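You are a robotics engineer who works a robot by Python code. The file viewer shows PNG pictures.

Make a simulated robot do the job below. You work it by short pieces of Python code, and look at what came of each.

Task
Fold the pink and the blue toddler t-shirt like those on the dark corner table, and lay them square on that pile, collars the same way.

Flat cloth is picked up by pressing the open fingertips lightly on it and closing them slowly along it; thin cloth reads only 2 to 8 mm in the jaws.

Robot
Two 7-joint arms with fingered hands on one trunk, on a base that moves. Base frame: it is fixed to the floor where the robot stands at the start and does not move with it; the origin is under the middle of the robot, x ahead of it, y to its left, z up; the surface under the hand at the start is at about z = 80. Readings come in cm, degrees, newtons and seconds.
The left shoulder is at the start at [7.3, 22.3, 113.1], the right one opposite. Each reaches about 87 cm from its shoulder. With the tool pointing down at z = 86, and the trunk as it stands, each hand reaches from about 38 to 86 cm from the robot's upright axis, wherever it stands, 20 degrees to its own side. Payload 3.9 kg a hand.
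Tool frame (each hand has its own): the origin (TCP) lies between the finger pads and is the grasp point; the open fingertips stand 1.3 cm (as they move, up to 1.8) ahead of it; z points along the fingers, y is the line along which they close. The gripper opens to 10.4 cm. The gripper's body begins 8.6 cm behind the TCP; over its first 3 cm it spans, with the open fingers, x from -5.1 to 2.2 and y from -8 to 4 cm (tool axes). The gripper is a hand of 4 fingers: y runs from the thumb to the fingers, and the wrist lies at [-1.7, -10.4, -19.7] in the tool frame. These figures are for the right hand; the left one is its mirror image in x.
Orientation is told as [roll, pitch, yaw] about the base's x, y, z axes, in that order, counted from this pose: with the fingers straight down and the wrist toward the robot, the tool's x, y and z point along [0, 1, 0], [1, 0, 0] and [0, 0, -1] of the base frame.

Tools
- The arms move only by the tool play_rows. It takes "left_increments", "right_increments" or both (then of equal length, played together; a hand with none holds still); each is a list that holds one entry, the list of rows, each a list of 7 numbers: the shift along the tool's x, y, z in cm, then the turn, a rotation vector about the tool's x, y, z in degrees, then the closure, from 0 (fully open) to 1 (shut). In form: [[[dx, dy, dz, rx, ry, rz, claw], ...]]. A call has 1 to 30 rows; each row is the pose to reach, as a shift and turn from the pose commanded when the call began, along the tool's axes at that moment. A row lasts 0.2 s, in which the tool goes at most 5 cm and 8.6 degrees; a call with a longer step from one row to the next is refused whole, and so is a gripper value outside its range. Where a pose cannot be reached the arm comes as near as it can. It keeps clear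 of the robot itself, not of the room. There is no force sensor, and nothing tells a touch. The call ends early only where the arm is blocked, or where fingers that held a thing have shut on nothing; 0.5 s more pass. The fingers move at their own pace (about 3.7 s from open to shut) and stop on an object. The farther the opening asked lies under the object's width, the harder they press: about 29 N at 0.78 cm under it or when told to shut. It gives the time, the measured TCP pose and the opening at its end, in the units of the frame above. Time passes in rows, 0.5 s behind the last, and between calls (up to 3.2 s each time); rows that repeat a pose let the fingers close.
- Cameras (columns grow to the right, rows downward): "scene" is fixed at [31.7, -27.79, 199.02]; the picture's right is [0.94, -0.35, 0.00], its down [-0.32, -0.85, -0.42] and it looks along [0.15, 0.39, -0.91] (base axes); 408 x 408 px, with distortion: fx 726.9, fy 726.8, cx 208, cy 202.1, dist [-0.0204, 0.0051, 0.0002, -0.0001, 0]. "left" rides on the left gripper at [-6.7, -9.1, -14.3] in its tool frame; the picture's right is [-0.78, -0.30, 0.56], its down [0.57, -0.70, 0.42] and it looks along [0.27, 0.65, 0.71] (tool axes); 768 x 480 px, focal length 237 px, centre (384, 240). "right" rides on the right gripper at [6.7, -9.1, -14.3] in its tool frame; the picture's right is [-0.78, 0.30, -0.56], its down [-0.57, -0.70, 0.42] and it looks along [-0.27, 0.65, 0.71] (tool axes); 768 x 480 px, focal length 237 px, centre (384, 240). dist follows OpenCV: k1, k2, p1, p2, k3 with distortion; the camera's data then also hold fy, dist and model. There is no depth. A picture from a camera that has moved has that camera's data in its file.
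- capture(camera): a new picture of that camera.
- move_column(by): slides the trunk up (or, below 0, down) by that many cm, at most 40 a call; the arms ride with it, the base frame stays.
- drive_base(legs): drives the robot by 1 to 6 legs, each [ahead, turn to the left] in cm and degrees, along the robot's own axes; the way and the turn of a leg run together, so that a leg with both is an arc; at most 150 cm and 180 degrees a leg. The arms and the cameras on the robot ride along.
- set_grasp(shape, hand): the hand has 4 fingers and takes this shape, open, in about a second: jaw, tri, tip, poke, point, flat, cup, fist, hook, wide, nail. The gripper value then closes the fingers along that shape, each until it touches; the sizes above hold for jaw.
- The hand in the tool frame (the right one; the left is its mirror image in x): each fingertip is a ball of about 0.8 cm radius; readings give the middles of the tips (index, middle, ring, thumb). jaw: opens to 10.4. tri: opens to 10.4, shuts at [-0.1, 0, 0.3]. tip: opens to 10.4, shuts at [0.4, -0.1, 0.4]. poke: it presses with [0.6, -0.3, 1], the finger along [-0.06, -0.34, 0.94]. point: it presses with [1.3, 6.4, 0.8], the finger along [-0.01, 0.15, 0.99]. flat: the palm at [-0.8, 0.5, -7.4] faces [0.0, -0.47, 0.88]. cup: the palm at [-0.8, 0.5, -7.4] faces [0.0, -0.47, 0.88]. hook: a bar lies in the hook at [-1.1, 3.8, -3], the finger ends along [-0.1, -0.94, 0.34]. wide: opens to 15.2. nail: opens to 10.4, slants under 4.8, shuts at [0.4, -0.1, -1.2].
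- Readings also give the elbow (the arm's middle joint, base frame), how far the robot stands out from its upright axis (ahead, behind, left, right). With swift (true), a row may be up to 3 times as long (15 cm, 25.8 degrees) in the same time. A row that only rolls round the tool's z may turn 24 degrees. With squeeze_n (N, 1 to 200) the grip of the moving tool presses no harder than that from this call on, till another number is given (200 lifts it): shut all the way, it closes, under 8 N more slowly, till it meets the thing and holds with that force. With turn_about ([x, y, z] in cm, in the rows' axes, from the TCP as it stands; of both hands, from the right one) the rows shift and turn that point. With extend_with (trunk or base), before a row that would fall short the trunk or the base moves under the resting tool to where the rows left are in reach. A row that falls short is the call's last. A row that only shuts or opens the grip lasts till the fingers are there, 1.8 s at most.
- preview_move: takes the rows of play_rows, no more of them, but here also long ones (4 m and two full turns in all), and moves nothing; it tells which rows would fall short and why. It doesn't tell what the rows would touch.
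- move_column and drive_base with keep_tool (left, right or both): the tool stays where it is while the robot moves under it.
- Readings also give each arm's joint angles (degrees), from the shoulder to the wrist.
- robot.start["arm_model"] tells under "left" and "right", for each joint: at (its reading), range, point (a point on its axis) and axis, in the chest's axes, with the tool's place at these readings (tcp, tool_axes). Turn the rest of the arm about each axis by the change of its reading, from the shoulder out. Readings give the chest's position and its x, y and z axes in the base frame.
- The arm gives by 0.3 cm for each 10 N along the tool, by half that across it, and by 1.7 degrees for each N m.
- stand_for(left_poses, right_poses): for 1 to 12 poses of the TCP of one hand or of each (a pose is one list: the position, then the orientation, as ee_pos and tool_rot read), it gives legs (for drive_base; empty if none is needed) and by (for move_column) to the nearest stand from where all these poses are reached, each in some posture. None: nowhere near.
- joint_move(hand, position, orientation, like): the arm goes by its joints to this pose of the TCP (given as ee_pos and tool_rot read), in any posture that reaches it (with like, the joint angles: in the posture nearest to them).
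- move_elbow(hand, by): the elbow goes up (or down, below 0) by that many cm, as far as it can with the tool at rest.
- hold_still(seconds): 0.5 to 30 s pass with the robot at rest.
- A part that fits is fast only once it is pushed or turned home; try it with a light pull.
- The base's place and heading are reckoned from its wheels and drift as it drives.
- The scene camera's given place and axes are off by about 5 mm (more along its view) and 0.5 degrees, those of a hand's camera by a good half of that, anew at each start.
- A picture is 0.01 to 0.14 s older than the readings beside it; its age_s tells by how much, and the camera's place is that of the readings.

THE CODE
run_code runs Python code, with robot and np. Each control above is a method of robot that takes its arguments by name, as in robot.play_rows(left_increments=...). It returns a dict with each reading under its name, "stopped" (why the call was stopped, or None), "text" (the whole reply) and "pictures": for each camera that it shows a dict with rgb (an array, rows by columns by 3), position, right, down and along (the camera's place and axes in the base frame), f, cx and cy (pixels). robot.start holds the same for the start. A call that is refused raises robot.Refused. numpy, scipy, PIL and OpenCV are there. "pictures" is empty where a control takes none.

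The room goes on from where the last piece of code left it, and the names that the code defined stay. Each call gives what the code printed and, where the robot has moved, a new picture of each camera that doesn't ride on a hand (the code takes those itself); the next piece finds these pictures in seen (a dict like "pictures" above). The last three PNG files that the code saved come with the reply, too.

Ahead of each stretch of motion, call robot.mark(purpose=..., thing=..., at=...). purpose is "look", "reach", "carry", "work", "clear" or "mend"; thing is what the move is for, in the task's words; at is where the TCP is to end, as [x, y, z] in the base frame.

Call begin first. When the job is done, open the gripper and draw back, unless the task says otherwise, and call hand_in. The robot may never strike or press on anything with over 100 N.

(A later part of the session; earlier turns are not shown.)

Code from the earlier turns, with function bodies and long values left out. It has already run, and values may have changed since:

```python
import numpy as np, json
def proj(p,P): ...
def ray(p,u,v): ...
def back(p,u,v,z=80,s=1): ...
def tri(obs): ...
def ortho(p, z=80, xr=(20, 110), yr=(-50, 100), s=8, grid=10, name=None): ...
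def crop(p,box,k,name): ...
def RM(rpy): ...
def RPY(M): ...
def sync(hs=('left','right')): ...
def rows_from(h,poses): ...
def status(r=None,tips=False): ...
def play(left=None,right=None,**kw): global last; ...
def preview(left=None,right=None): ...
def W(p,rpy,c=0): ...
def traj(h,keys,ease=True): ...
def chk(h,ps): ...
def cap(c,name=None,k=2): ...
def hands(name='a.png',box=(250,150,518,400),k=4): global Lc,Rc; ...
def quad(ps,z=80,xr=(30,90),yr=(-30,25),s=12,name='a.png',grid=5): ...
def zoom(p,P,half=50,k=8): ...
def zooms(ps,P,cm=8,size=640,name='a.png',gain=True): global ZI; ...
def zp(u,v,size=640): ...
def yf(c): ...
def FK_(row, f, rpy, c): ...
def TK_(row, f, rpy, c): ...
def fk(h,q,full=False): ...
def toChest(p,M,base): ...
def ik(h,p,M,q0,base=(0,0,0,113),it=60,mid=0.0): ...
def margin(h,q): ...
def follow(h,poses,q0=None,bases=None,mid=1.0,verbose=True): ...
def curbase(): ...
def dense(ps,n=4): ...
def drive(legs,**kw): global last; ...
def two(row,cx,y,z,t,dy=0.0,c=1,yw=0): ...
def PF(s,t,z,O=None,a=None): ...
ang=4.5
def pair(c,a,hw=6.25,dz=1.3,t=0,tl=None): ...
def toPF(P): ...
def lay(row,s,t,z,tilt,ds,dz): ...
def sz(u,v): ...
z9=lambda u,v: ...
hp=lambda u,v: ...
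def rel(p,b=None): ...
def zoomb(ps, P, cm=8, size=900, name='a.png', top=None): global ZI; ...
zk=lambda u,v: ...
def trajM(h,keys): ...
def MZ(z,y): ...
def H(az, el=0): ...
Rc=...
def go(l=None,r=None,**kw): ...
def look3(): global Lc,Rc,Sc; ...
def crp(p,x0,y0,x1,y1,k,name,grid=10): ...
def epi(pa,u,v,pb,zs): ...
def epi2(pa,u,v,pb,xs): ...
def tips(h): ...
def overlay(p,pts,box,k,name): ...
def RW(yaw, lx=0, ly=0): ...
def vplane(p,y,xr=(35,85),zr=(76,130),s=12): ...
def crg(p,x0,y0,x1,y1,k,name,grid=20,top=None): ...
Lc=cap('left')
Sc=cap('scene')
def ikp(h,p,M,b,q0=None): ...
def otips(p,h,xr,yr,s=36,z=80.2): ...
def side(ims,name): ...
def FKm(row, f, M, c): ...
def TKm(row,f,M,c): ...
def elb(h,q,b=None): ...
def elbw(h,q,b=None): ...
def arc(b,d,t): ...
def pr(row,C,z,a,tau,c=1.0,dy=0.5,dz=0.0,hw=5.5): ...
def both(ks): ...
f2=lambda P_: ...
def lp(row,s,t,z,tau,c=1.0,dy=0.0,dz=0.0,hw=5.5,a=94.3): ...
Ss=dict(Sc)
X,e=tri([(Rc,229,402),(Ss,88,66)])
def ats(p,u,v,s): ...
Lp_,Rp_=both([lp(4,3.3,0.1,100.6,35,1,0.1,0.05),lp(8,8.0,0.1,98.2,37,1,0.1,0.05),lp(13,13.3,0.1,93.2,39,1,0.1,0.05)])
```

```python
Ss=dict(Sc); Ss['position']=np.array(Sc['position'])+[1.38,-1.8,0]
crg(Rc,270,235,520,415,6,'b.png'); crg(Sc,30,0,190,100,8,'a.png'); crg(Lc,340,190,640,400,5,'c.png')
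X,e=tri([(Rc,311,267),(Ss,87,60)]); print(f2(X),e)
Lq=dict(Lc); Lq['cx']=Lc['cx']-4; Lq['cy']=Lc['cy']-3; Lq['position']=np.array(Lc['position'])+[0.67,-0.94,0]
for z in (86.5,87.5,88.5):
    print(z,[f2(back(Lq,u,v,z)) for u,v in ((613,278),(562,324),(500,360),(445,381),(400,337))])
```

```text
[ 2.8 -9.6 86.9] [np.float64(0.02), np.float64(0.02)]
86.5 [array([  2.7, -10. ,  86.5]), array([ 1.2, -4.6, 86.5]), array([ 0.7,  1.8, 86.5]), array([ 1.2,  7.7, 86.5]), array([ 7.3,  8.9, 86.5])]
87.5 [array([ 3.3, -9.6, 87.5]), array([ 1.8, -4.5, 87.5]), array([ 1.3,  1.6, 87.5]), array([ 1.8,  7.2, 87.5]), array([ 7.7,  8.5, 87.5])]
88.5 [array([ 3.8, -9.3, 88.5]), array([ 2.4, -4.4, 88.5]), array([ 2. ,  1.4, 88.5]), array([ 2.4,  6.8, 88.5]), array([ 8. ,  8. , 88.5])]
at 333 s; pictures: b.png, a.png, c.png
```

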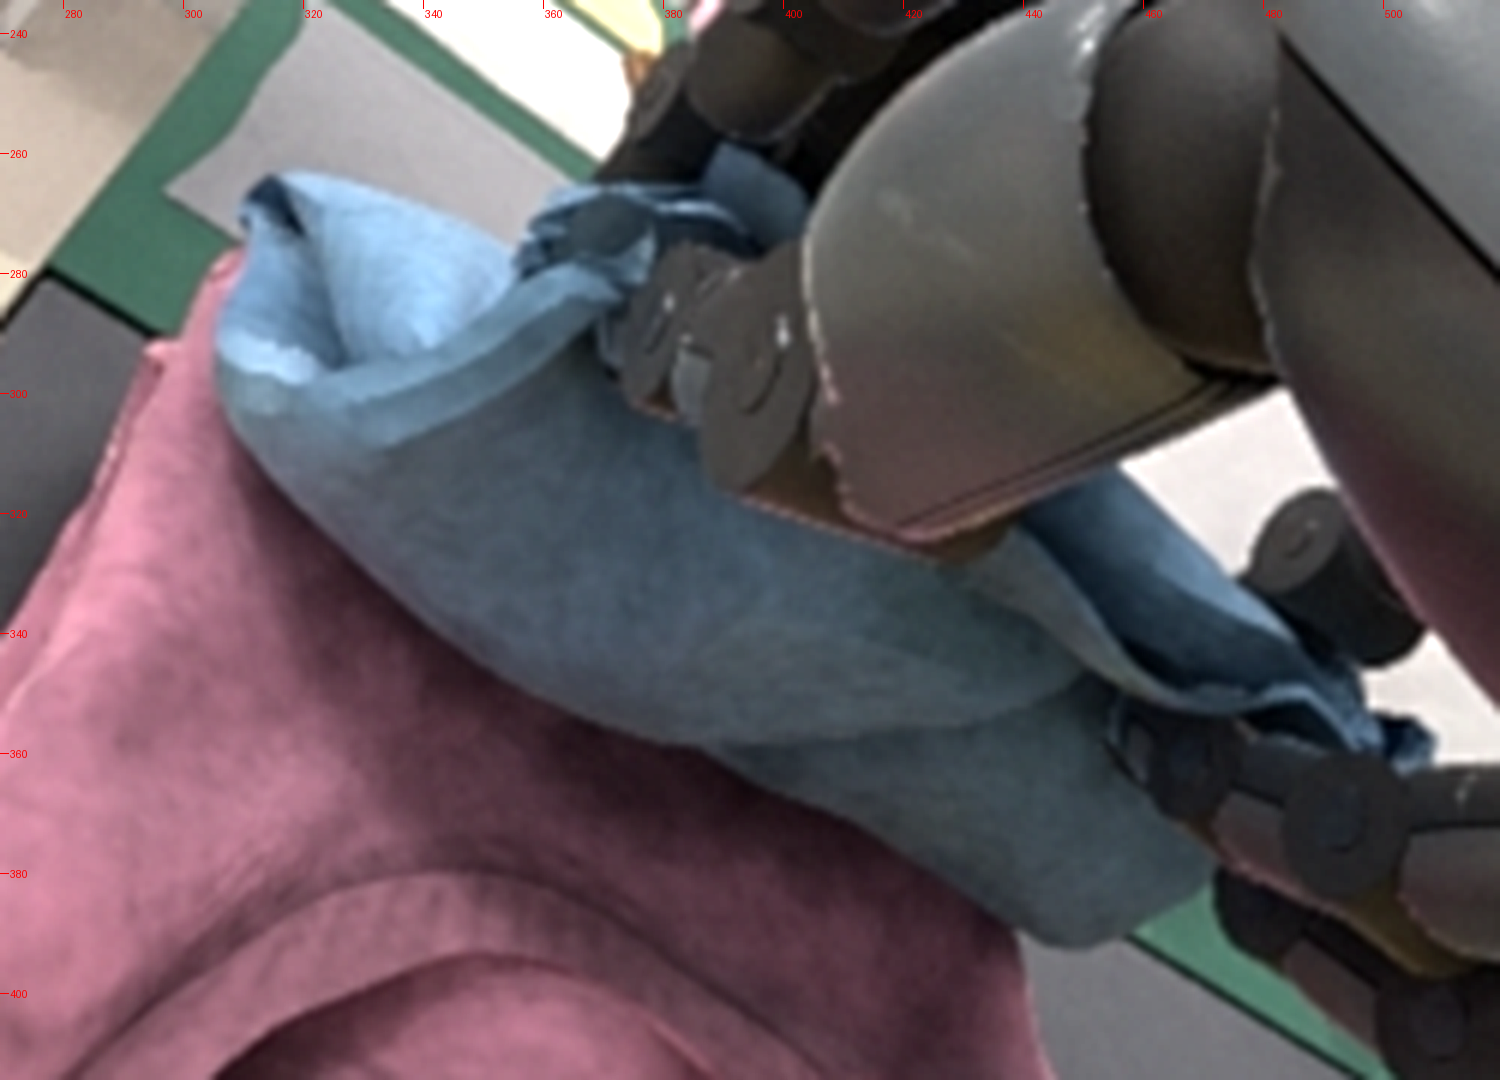

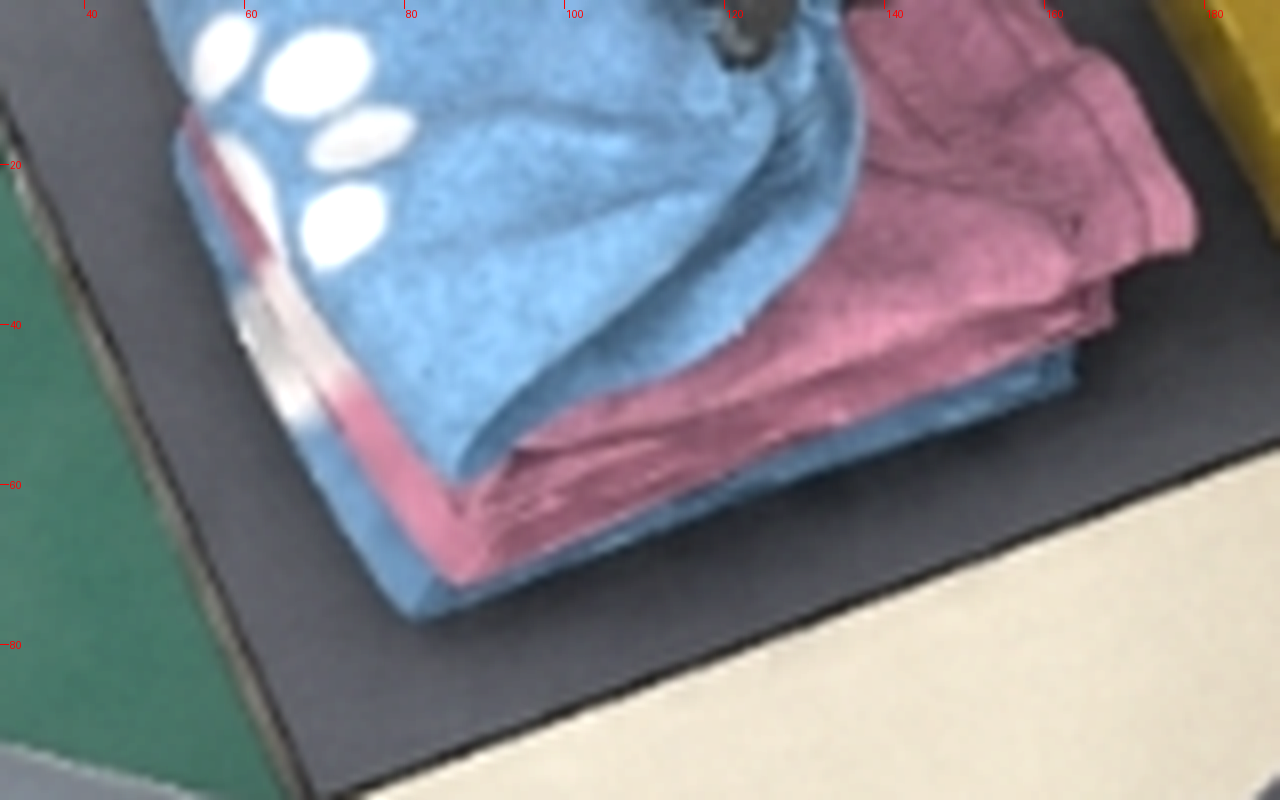

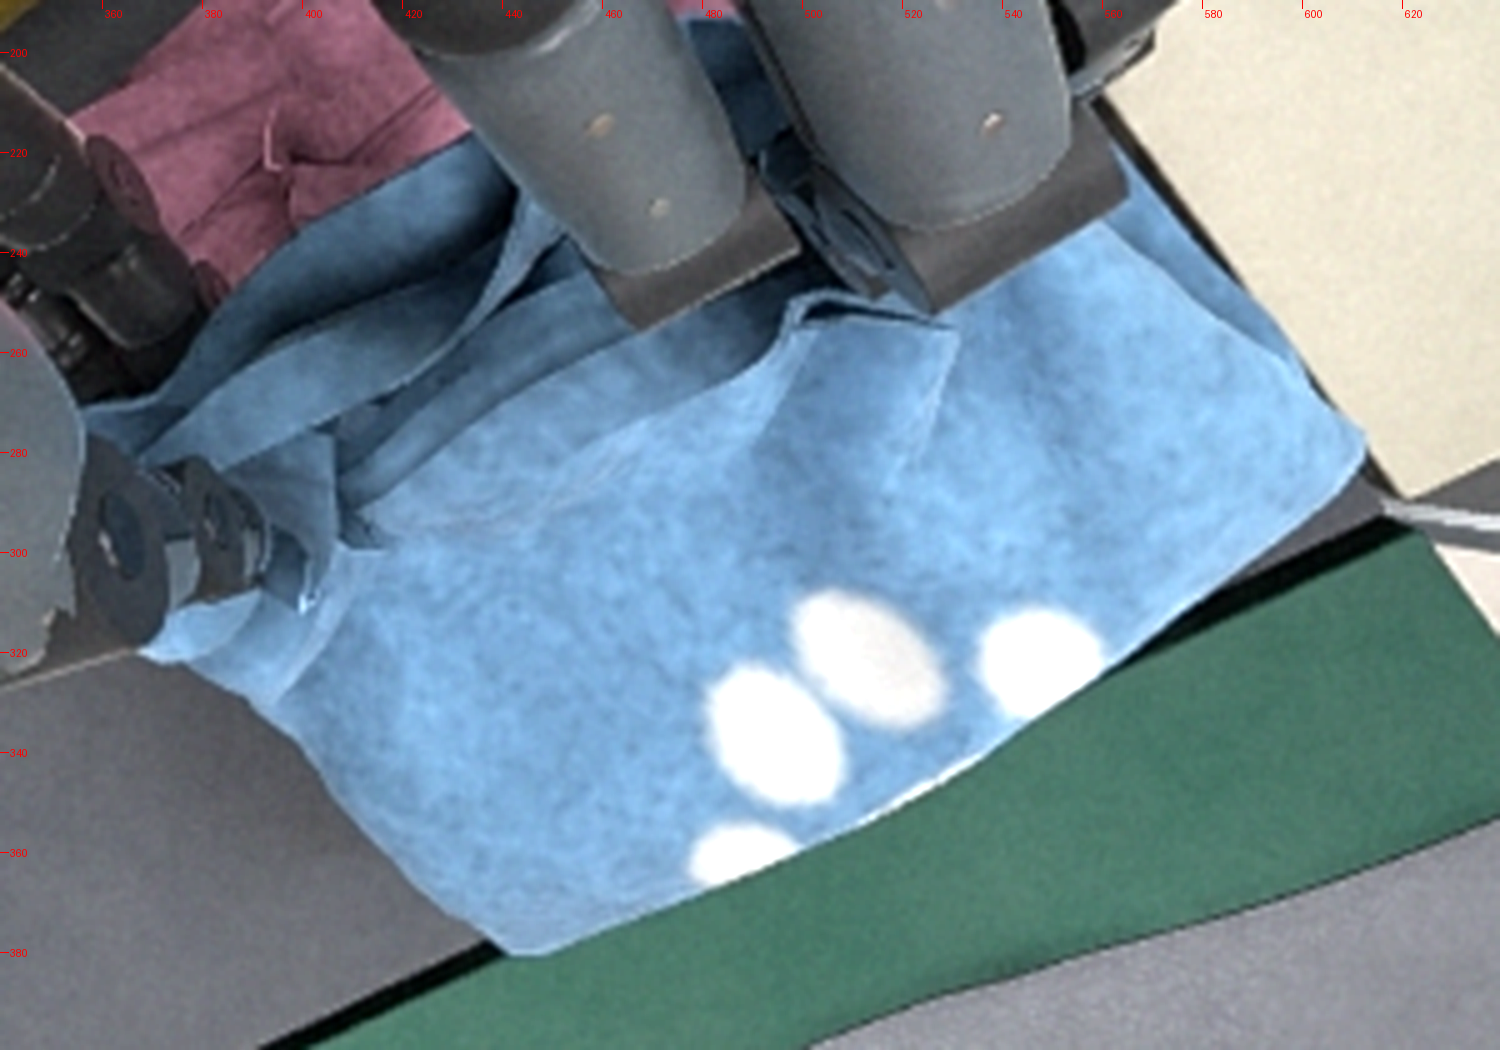

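```python
ks=[lp(6,17.0,0.1,88.3,40,1,0.1,0.05),lp(12,17.2,0.1,88.3,38,0.7,0.1,0.05),lp(18,21.0,0.1,88.0,27,0.7,0.1,0.05),lp(24,21,0.1,95,20,0.7,0.1,0.05)]
Lp_,Rp_=both(ks)
print(preview(Lp_,Rp_))
```

```text
every row is in reach
left fingertips at the last pose, as now bent (base frame): [[58.2, 69.9, 94.2], [58.2, 71.8, 94.0], [57.6, 73.7, 94.8], [56.5, 71.0, 95.0]]
right fingertips at the last pose, as now bent (base frame): [[57.0, 58.8, 95.0], [57.1, 60.7, 95.0], [57.7, 62.6, 95.1], [58.5, 59.8, 95.0]]
at 333 s; pictures: scene
```

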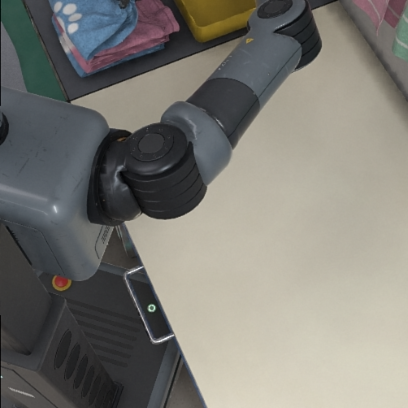

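```python
Lp_,Rp_=both([lp(7,17.0,0.1,88.3,40,1,0.1,0.05)])
if go(Lp_,Rp_): look3()
```

```text
left pos [53.35, 70.29, 88.23] cmd [53.33 70.31 88.25] rot [0.2, 40.0, 4.6] gap 0.25 c 1.0 J [77.0, 24.9, -65.3, 66.6, 78.9, -94.1, 7.6]
right pos [54.29, 59.35, 88.38] cmd [54.35 59.36 88.35] rot [-0.3, -39.8, -175.6] gap 0.29 c 1.0 J [75.0, 30.9, -105.0, 40.5, -1.2, 102.3, 54.5]
t 334.4 stopped None chest [19.09, 20.37, 113.16] base [19.08, 20.25, 51.9]
at 336 s; pictures: scene, b.png, c.png, a.png
```

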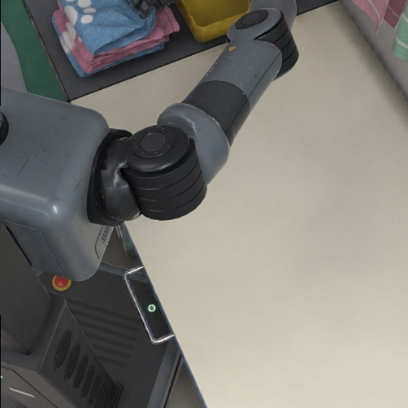

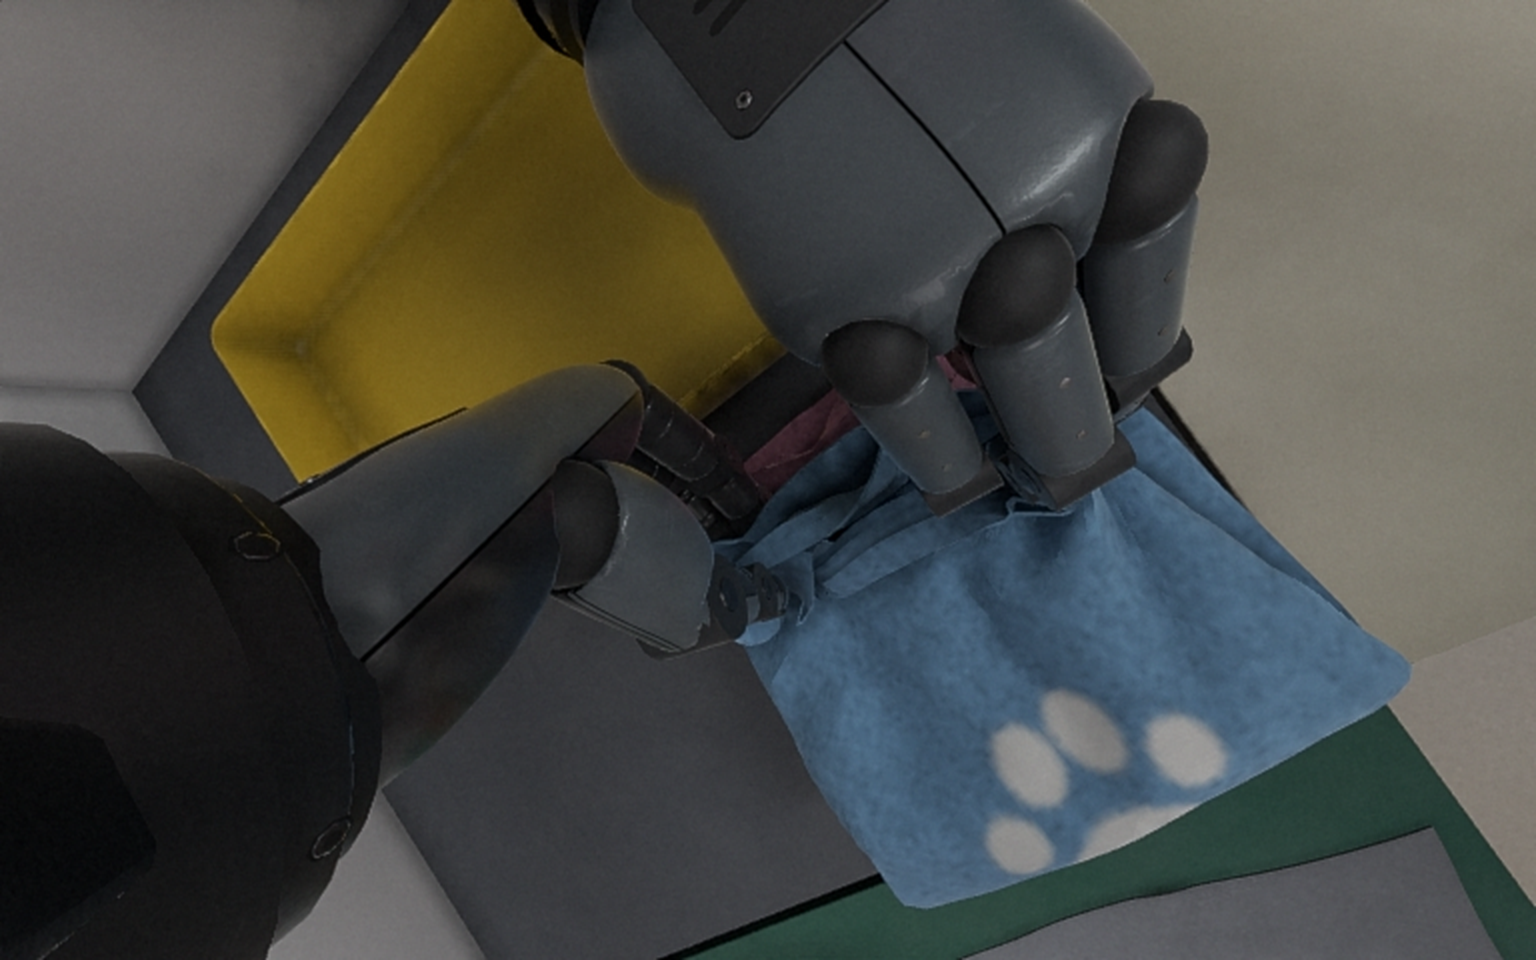

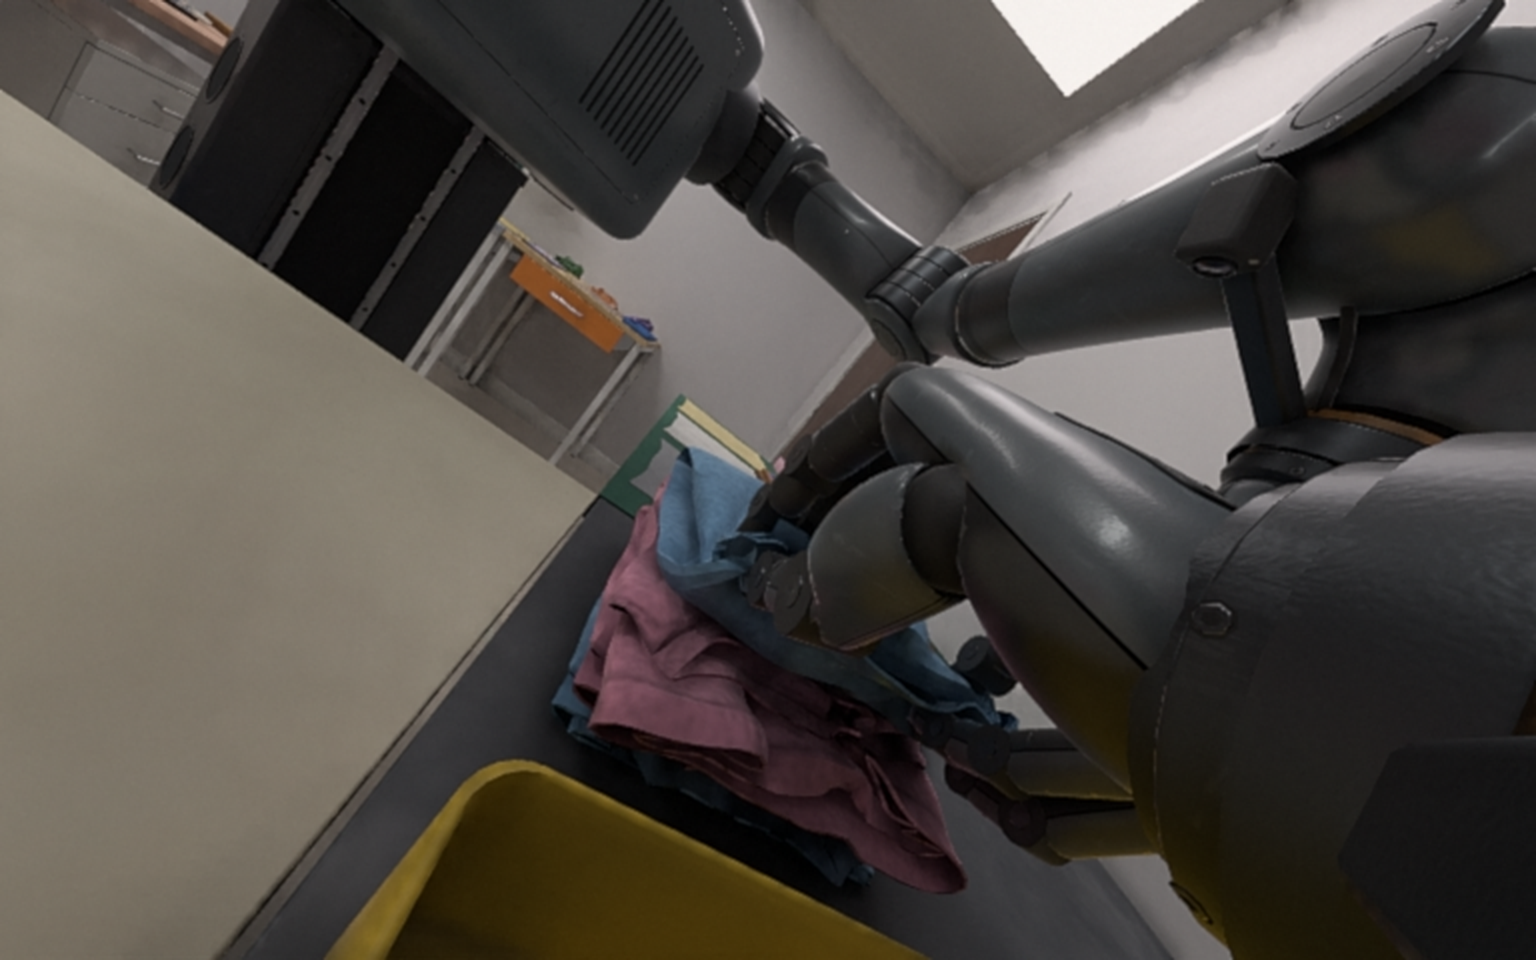

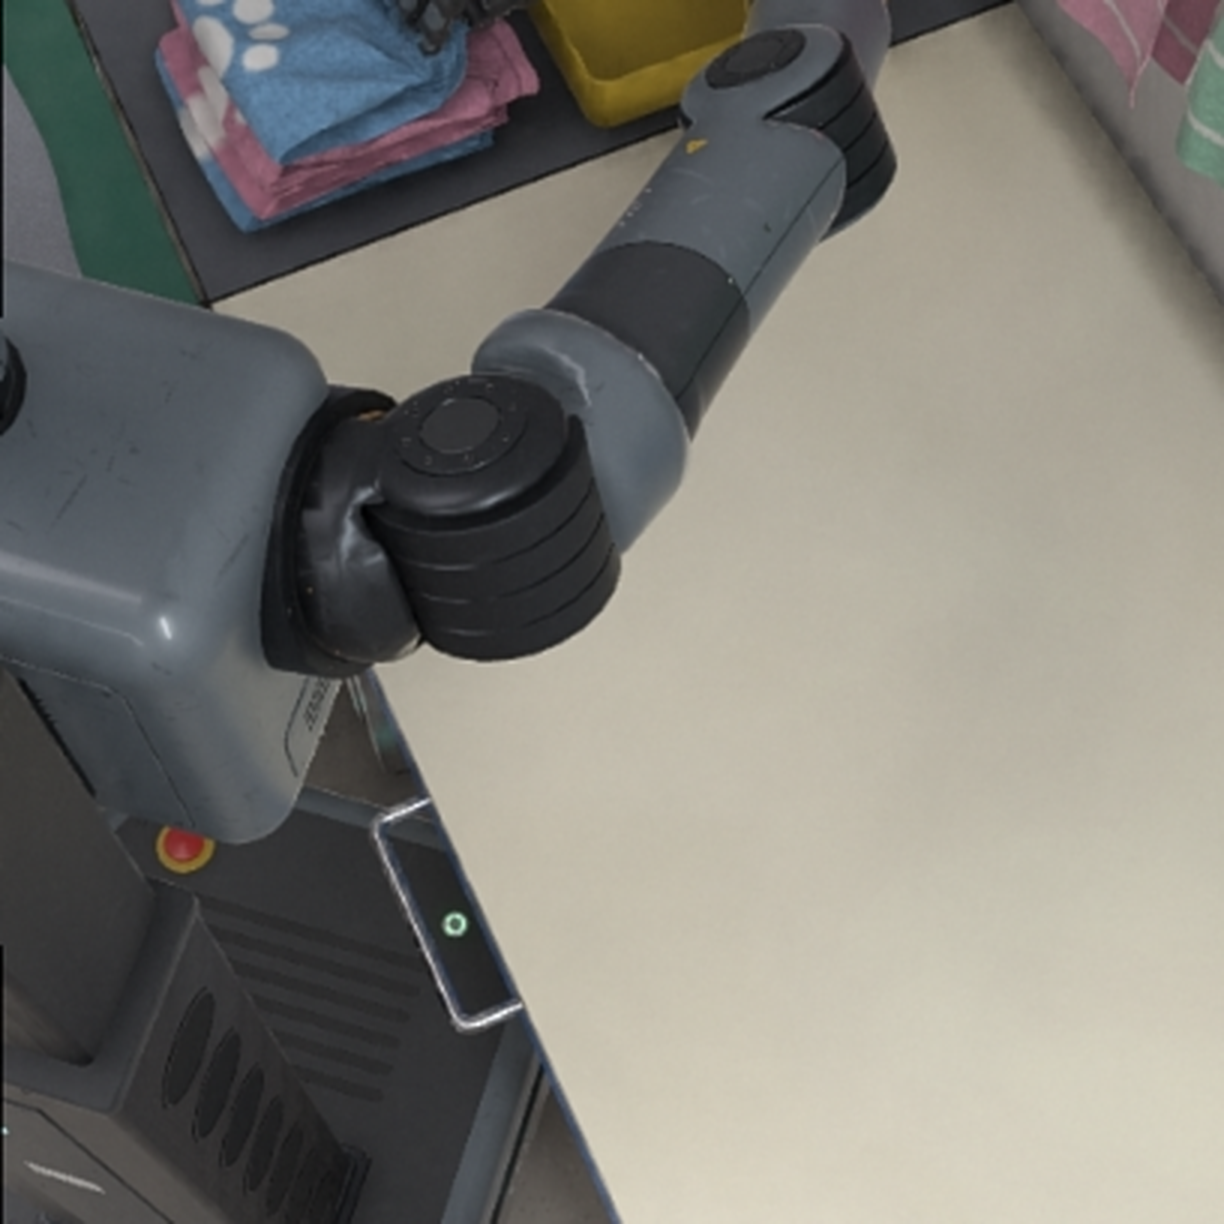

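```python
Ss=dict(Sc); Ss['position']=np.array(Sc['position'])+[1.38,-1.8,0]
crg(Rc,270,205,520,455,5,'b.png'); crg(Sc,30,0,190,100,8,'a.png')
X,e=tri([(Rc,342,226),(Ss,94,54)]); print(f2(X),e)
Lq=dict(Lc); Lq['cx']=Lc['cx']-4; Lq['cy']=Lc['cy']-3; Lq['position']=np.array(Lc['position'])+[0.67,-0.94,0]
X,e=tri([(Lq,705,335),(Ss,94,54)]); print(f2(X),e)
X,e=tri([(Lq,593,374),(Ss,87,18.5)]); print('toe',f2(X),e)
X,e=tri([(Lq,542,365),(Ss,85,3)]); print('toe',f2(X),e)
for z in (86.5,87.5,88.5):
    print(z,[f2(back(Lq,u,v,z)) for u,v in ((705,335),(600,402),(520,438),(455,453),(385,345))])
quad([Lq,Ss],z=87.5,xr=(32,64),yr=(48,80),s=20,name='c.png')
```

```text
[ 4.4 -9.5 87.8] [np.float64(0.06), np.float64(0.06)]
[ 4.4 -9.8 87.9] [np.float64(0.15), np.float64(0.15)]
toe [ 6.1 -3.2 89.7] [np.float64(0.41), np.float64(0.41)]
toe [ 7.4 -0.7 90. ] [np.float64(1.13), np.float64(1.13)]
86.5 [array([  3.3, -10.5,  86.5]), array([ 1.7, -3. , 86.5]), array([ 1.3,  3.3, 86.5]), array([ 2. ,  8.8, 86.5]), array([12.8,  8.3, 86.5])]
87.5 [array([  4.2, -10. ,  87.5]), array([ 2.7, -3. , 87.5]), array([ 2.3,  3.1, 87.5]), array([ 2.9,  8.2, 87.5]), array([13.1,  7.7, 87.5])]
88.5 [array([ 5.1, -9.6, 88.5]), array([ 3.7, -2.9, 88.5]), array([ 3.3,  2.8, 88.5]), array([ 3.9,  7.6, 88.5]), array([13.5,  7.1, 88.5])]
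at 336 s; pictures: b.png, a.png, c.png
```

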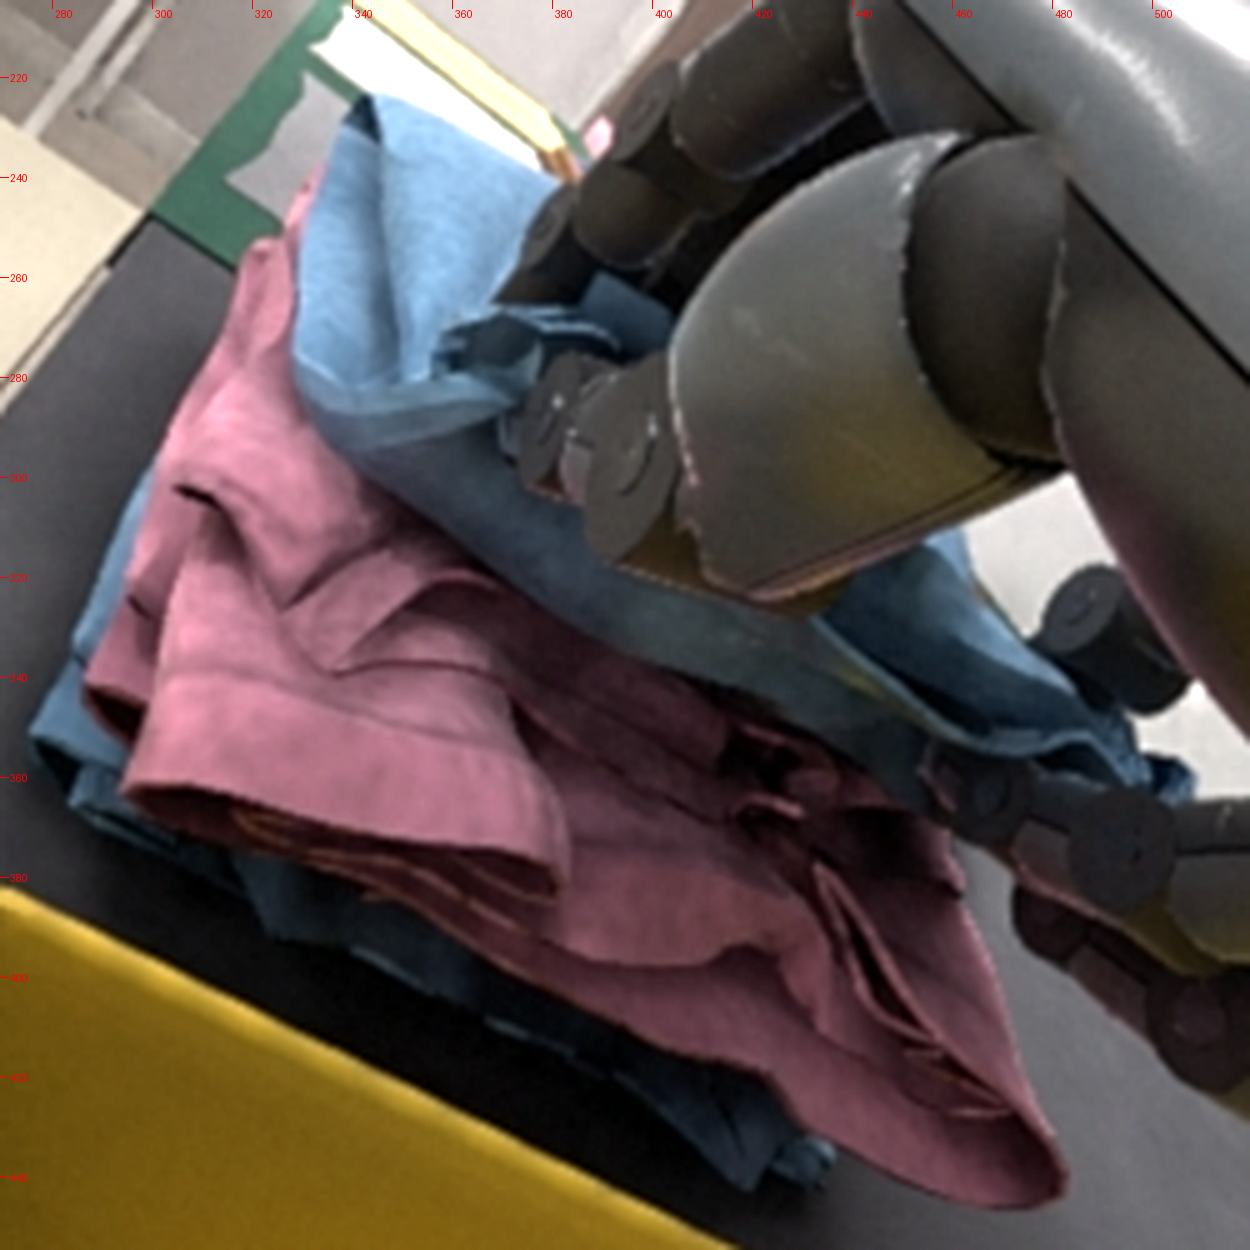

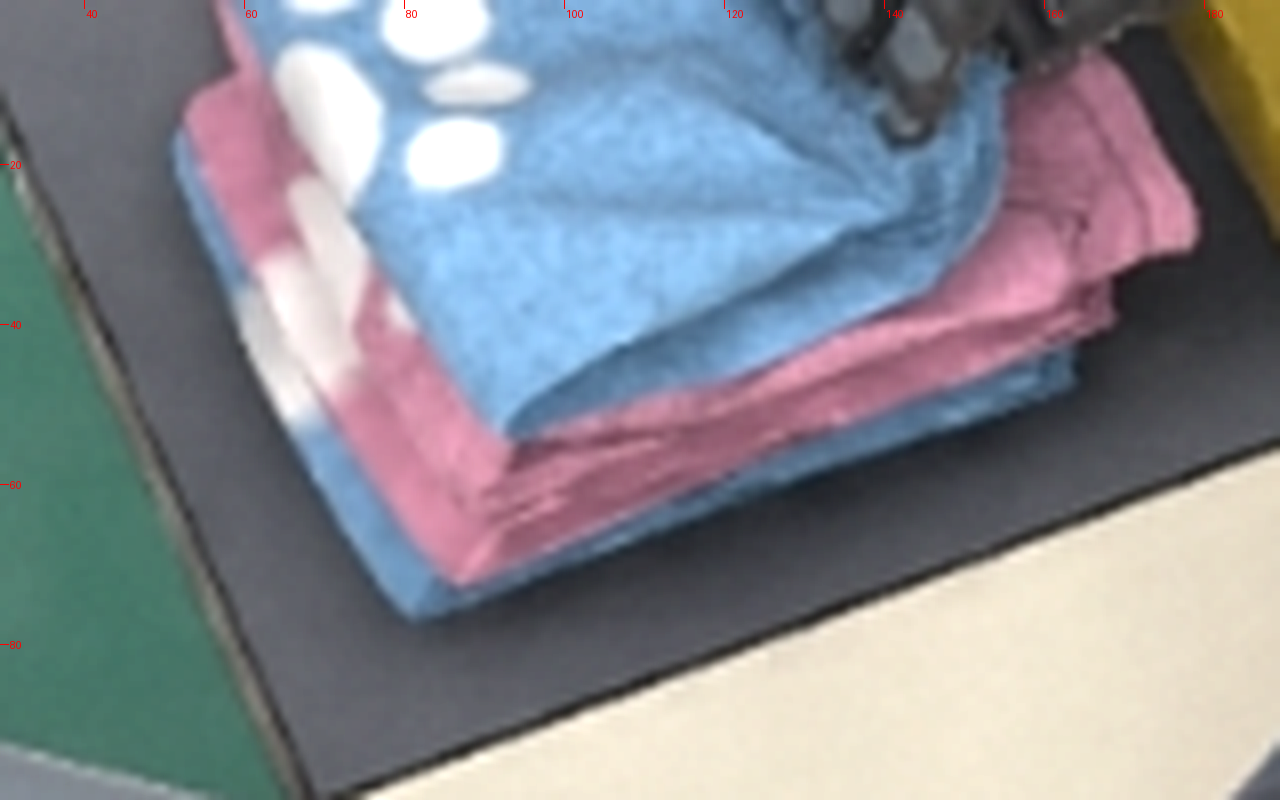

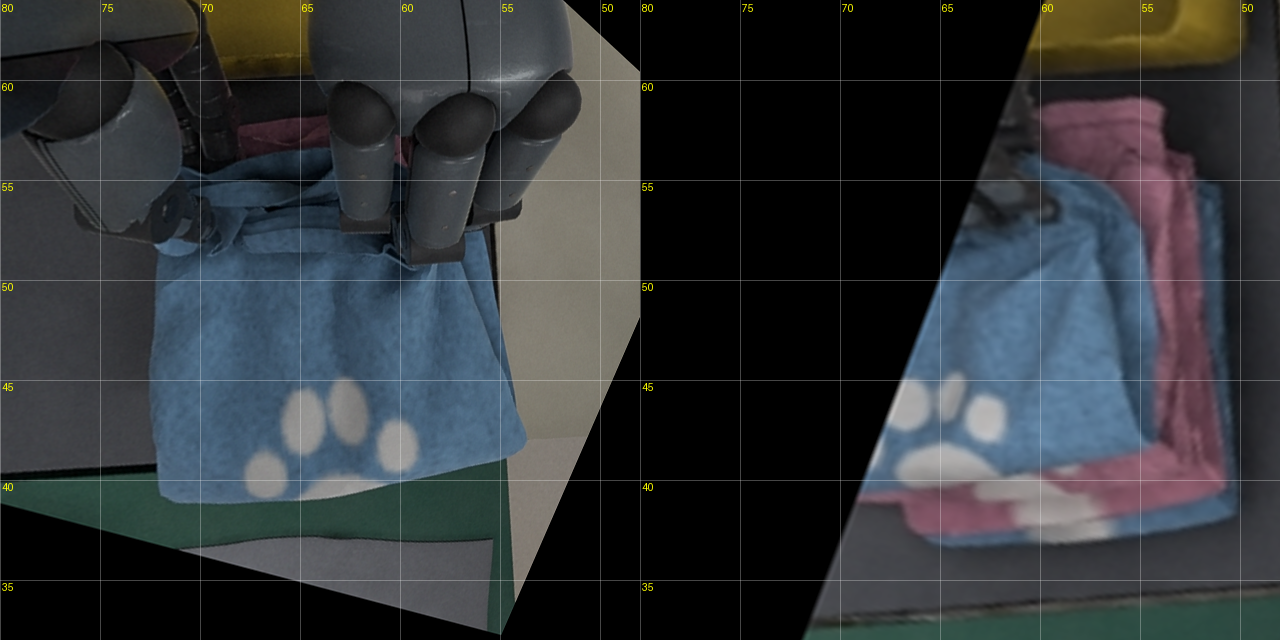

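```python
robot.mark(purpose='clear',thing='blue t-shirt on the pile',at=[float(v) for v in PF(18.9,0,88.3)])
Lp_,Rp_=both([lp(3,16.5,0.1,88.2,39,0.85,0.1,0.05),lp(13,18.9,0.1,88.3,20,0.47,0.1,0.05)])
if go(Lp_,Rp_): look3()
print([f2(p) for p in tips('left')],[f2(p) for p in tips('right')])
```

```text
left pos [55.23, 70.46, 88.19] cmd [55.22 70.46 88.25] rot [-0.2, 19.9, 4.2] gap 5.34 c 0.47 J [69.5, 36.3, -61.4, 85.5, 73.4, -77.3, 12.6]
right pos [56.28, 59.49, 88.4] cmd [56.25 59.51 88.35] rot [-0.1, -20.1, -175.6] gap 5.4 c 0.47 J [85.3, 38.9, -110.1, 54.4, -10.9, 88.3, 56.7]
t 339.4 stopped None chest [19.1, 20.37, 112.98] base [19.08, 20.25, 51.9]
[array([22. ,  4.6, 86.6]), array([21.9,  6.6, 86.6]), array([22.1,  9. , 87. ]), array([15.4,  5.6, 89.1])] [array([15.6, -6.4, 89.2]), array([15.6, -4.3, 89.2]), array([15.7, -2.1, 89.5]), array([22.3, -5.4, 86.9])]
at 341 s; pictures: scene, b.png, c.png, a.png
```

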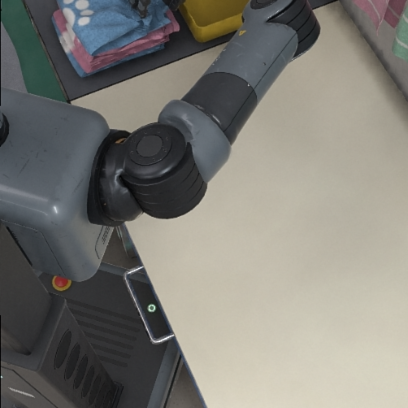

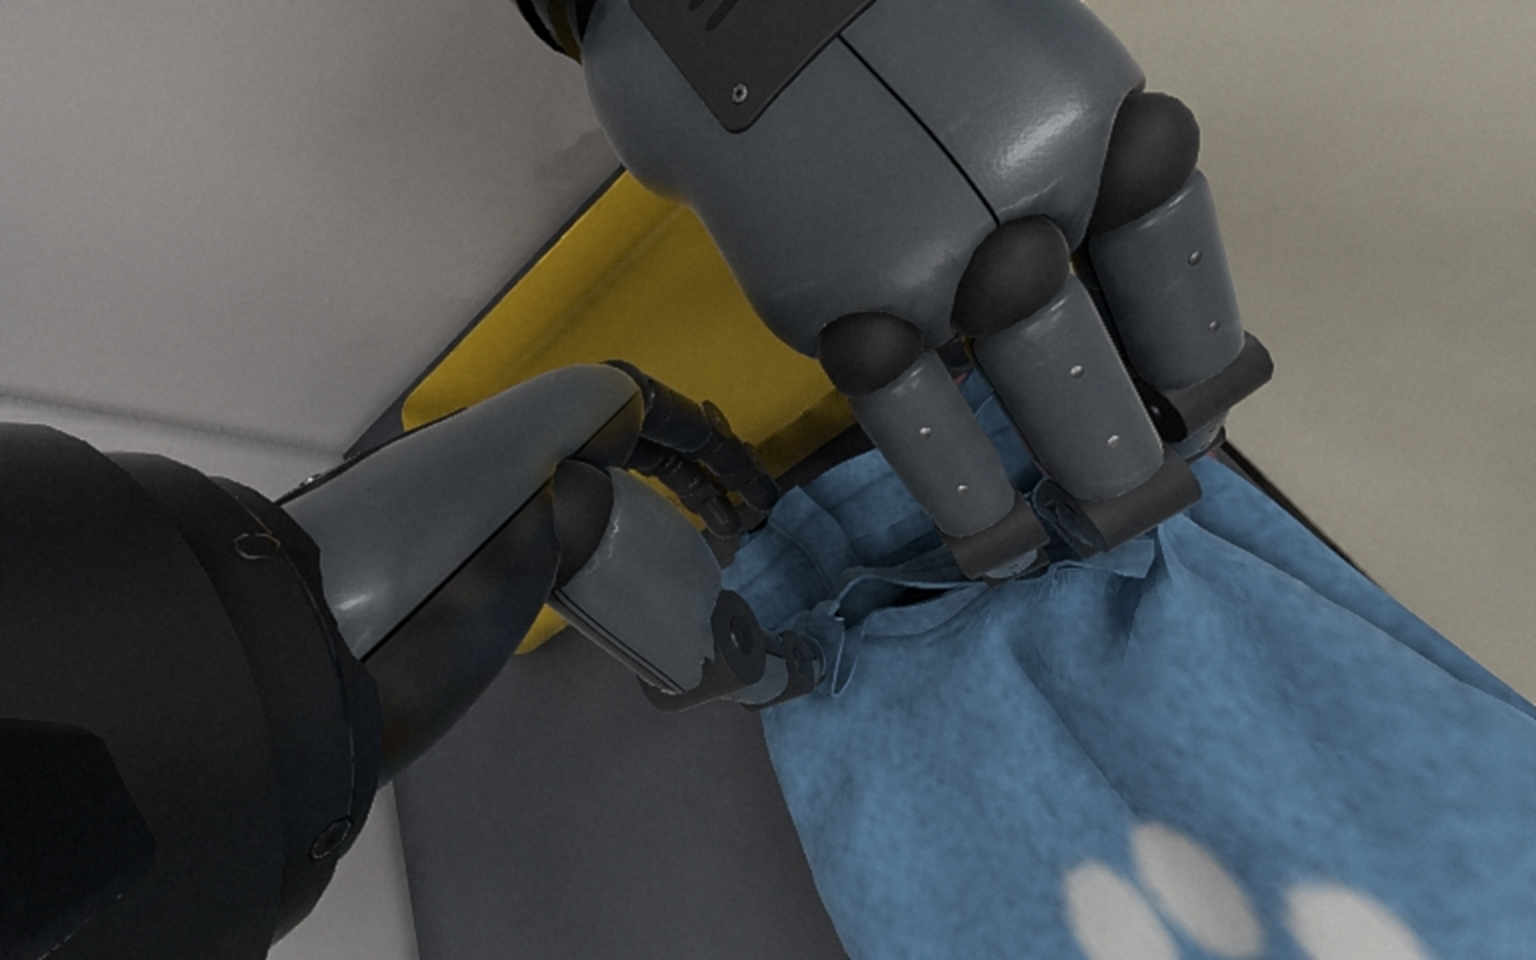

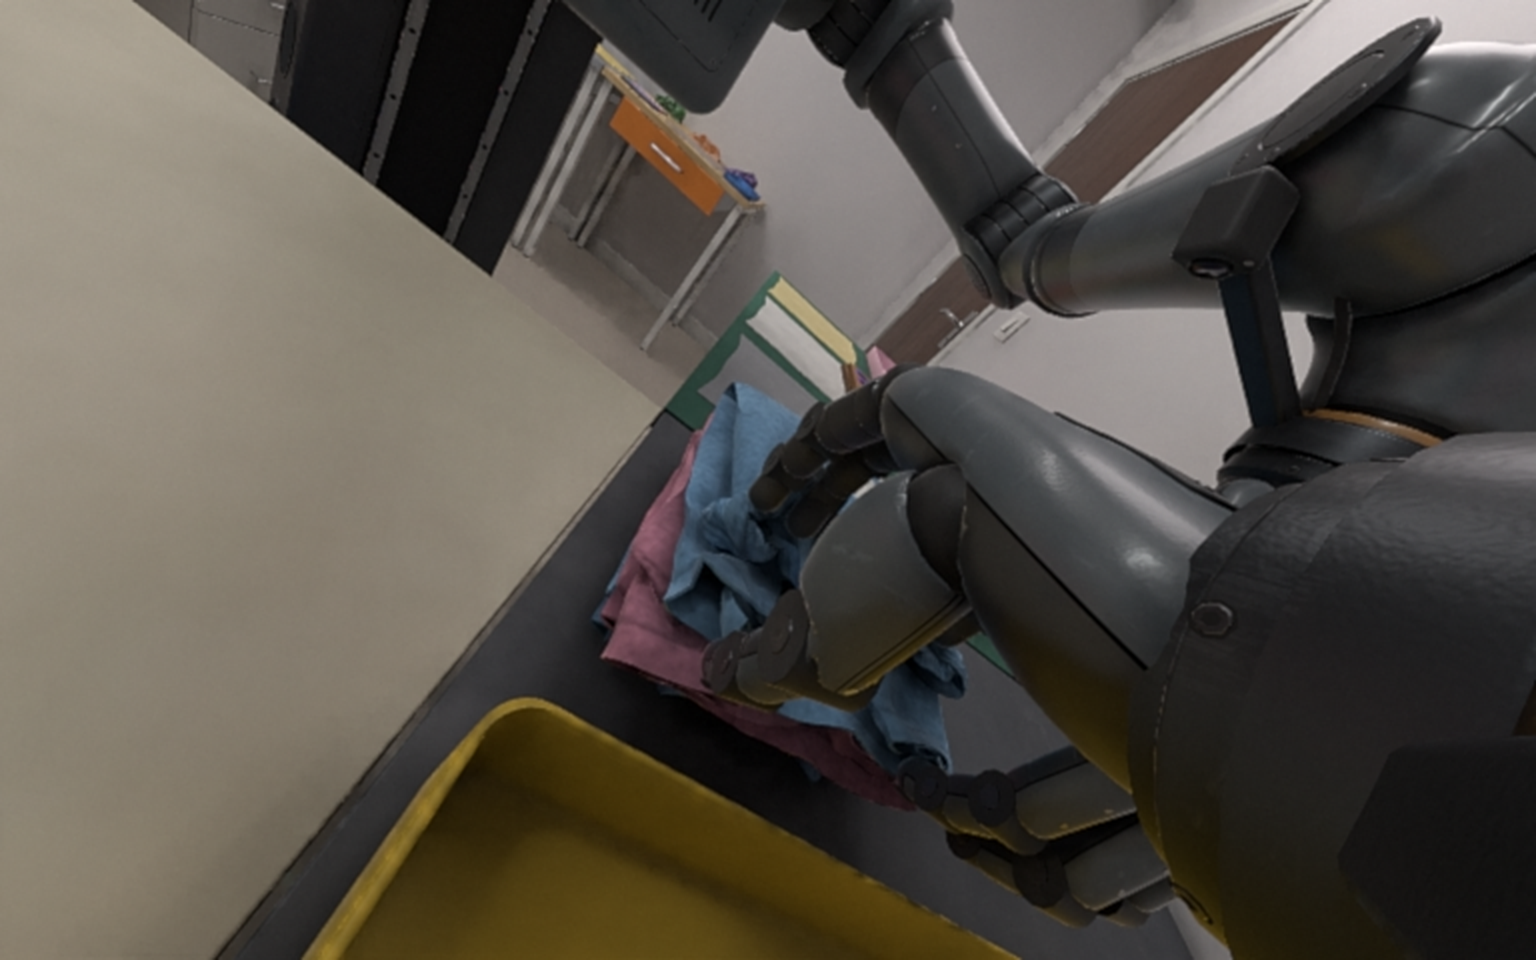

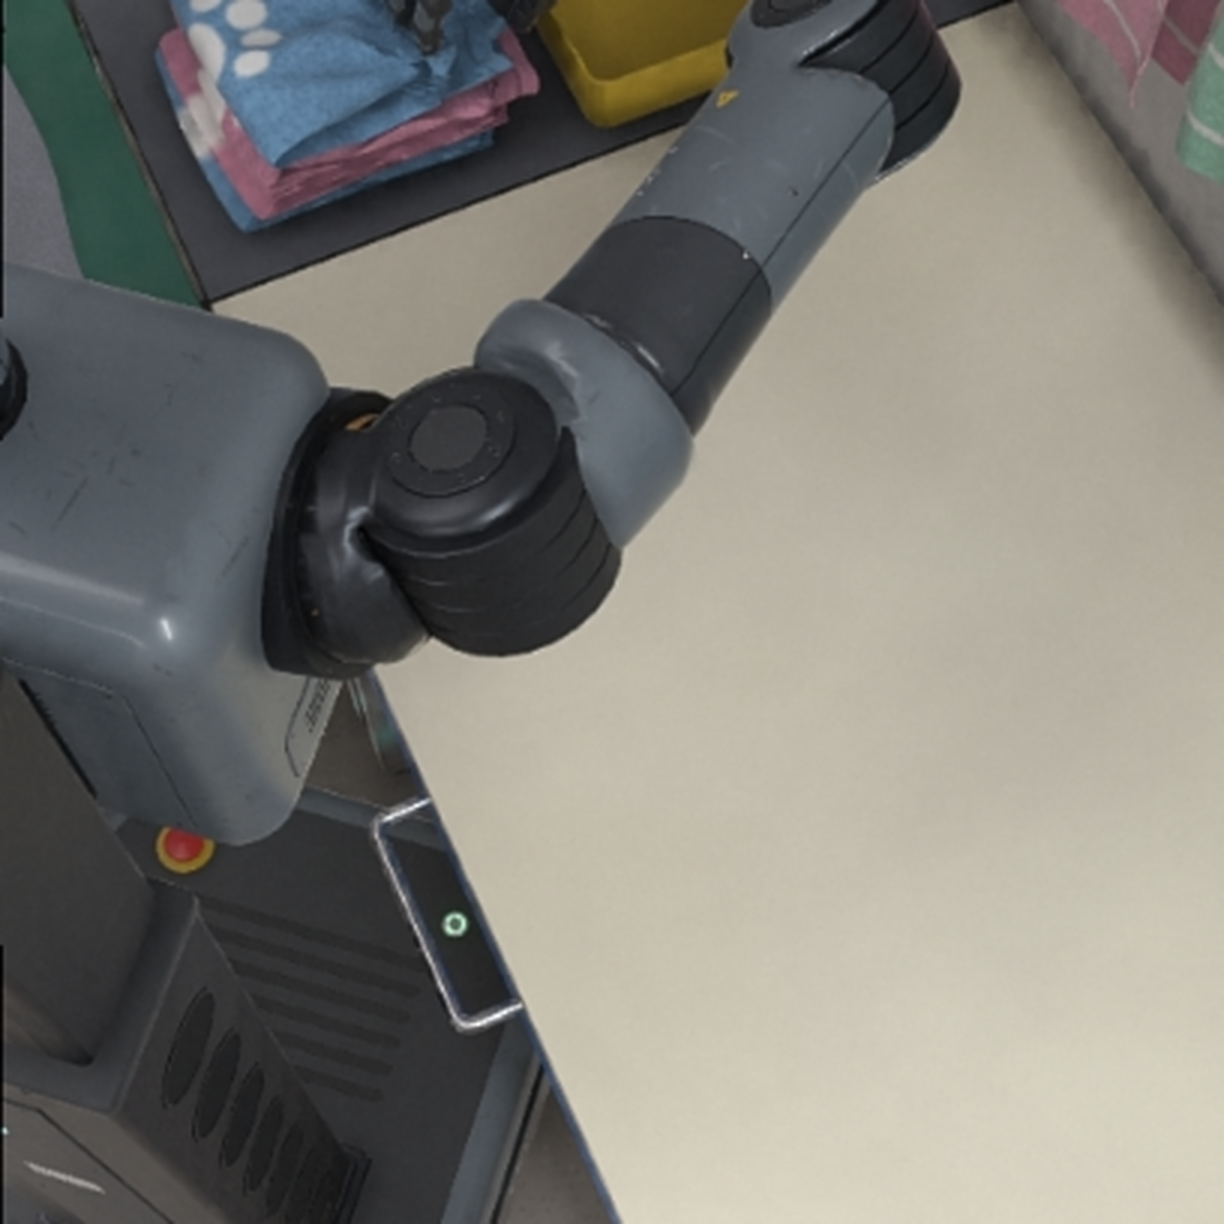

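```python
crg(Lc,340,200,640,380,5,'a.png'); crg(Rc,290,180,500,410,6,'b.png'); crg(Sc,50,0,190,80,10,'c.png')
```

```text
at 341 s; pictures: a.png, b.png, c.png
```

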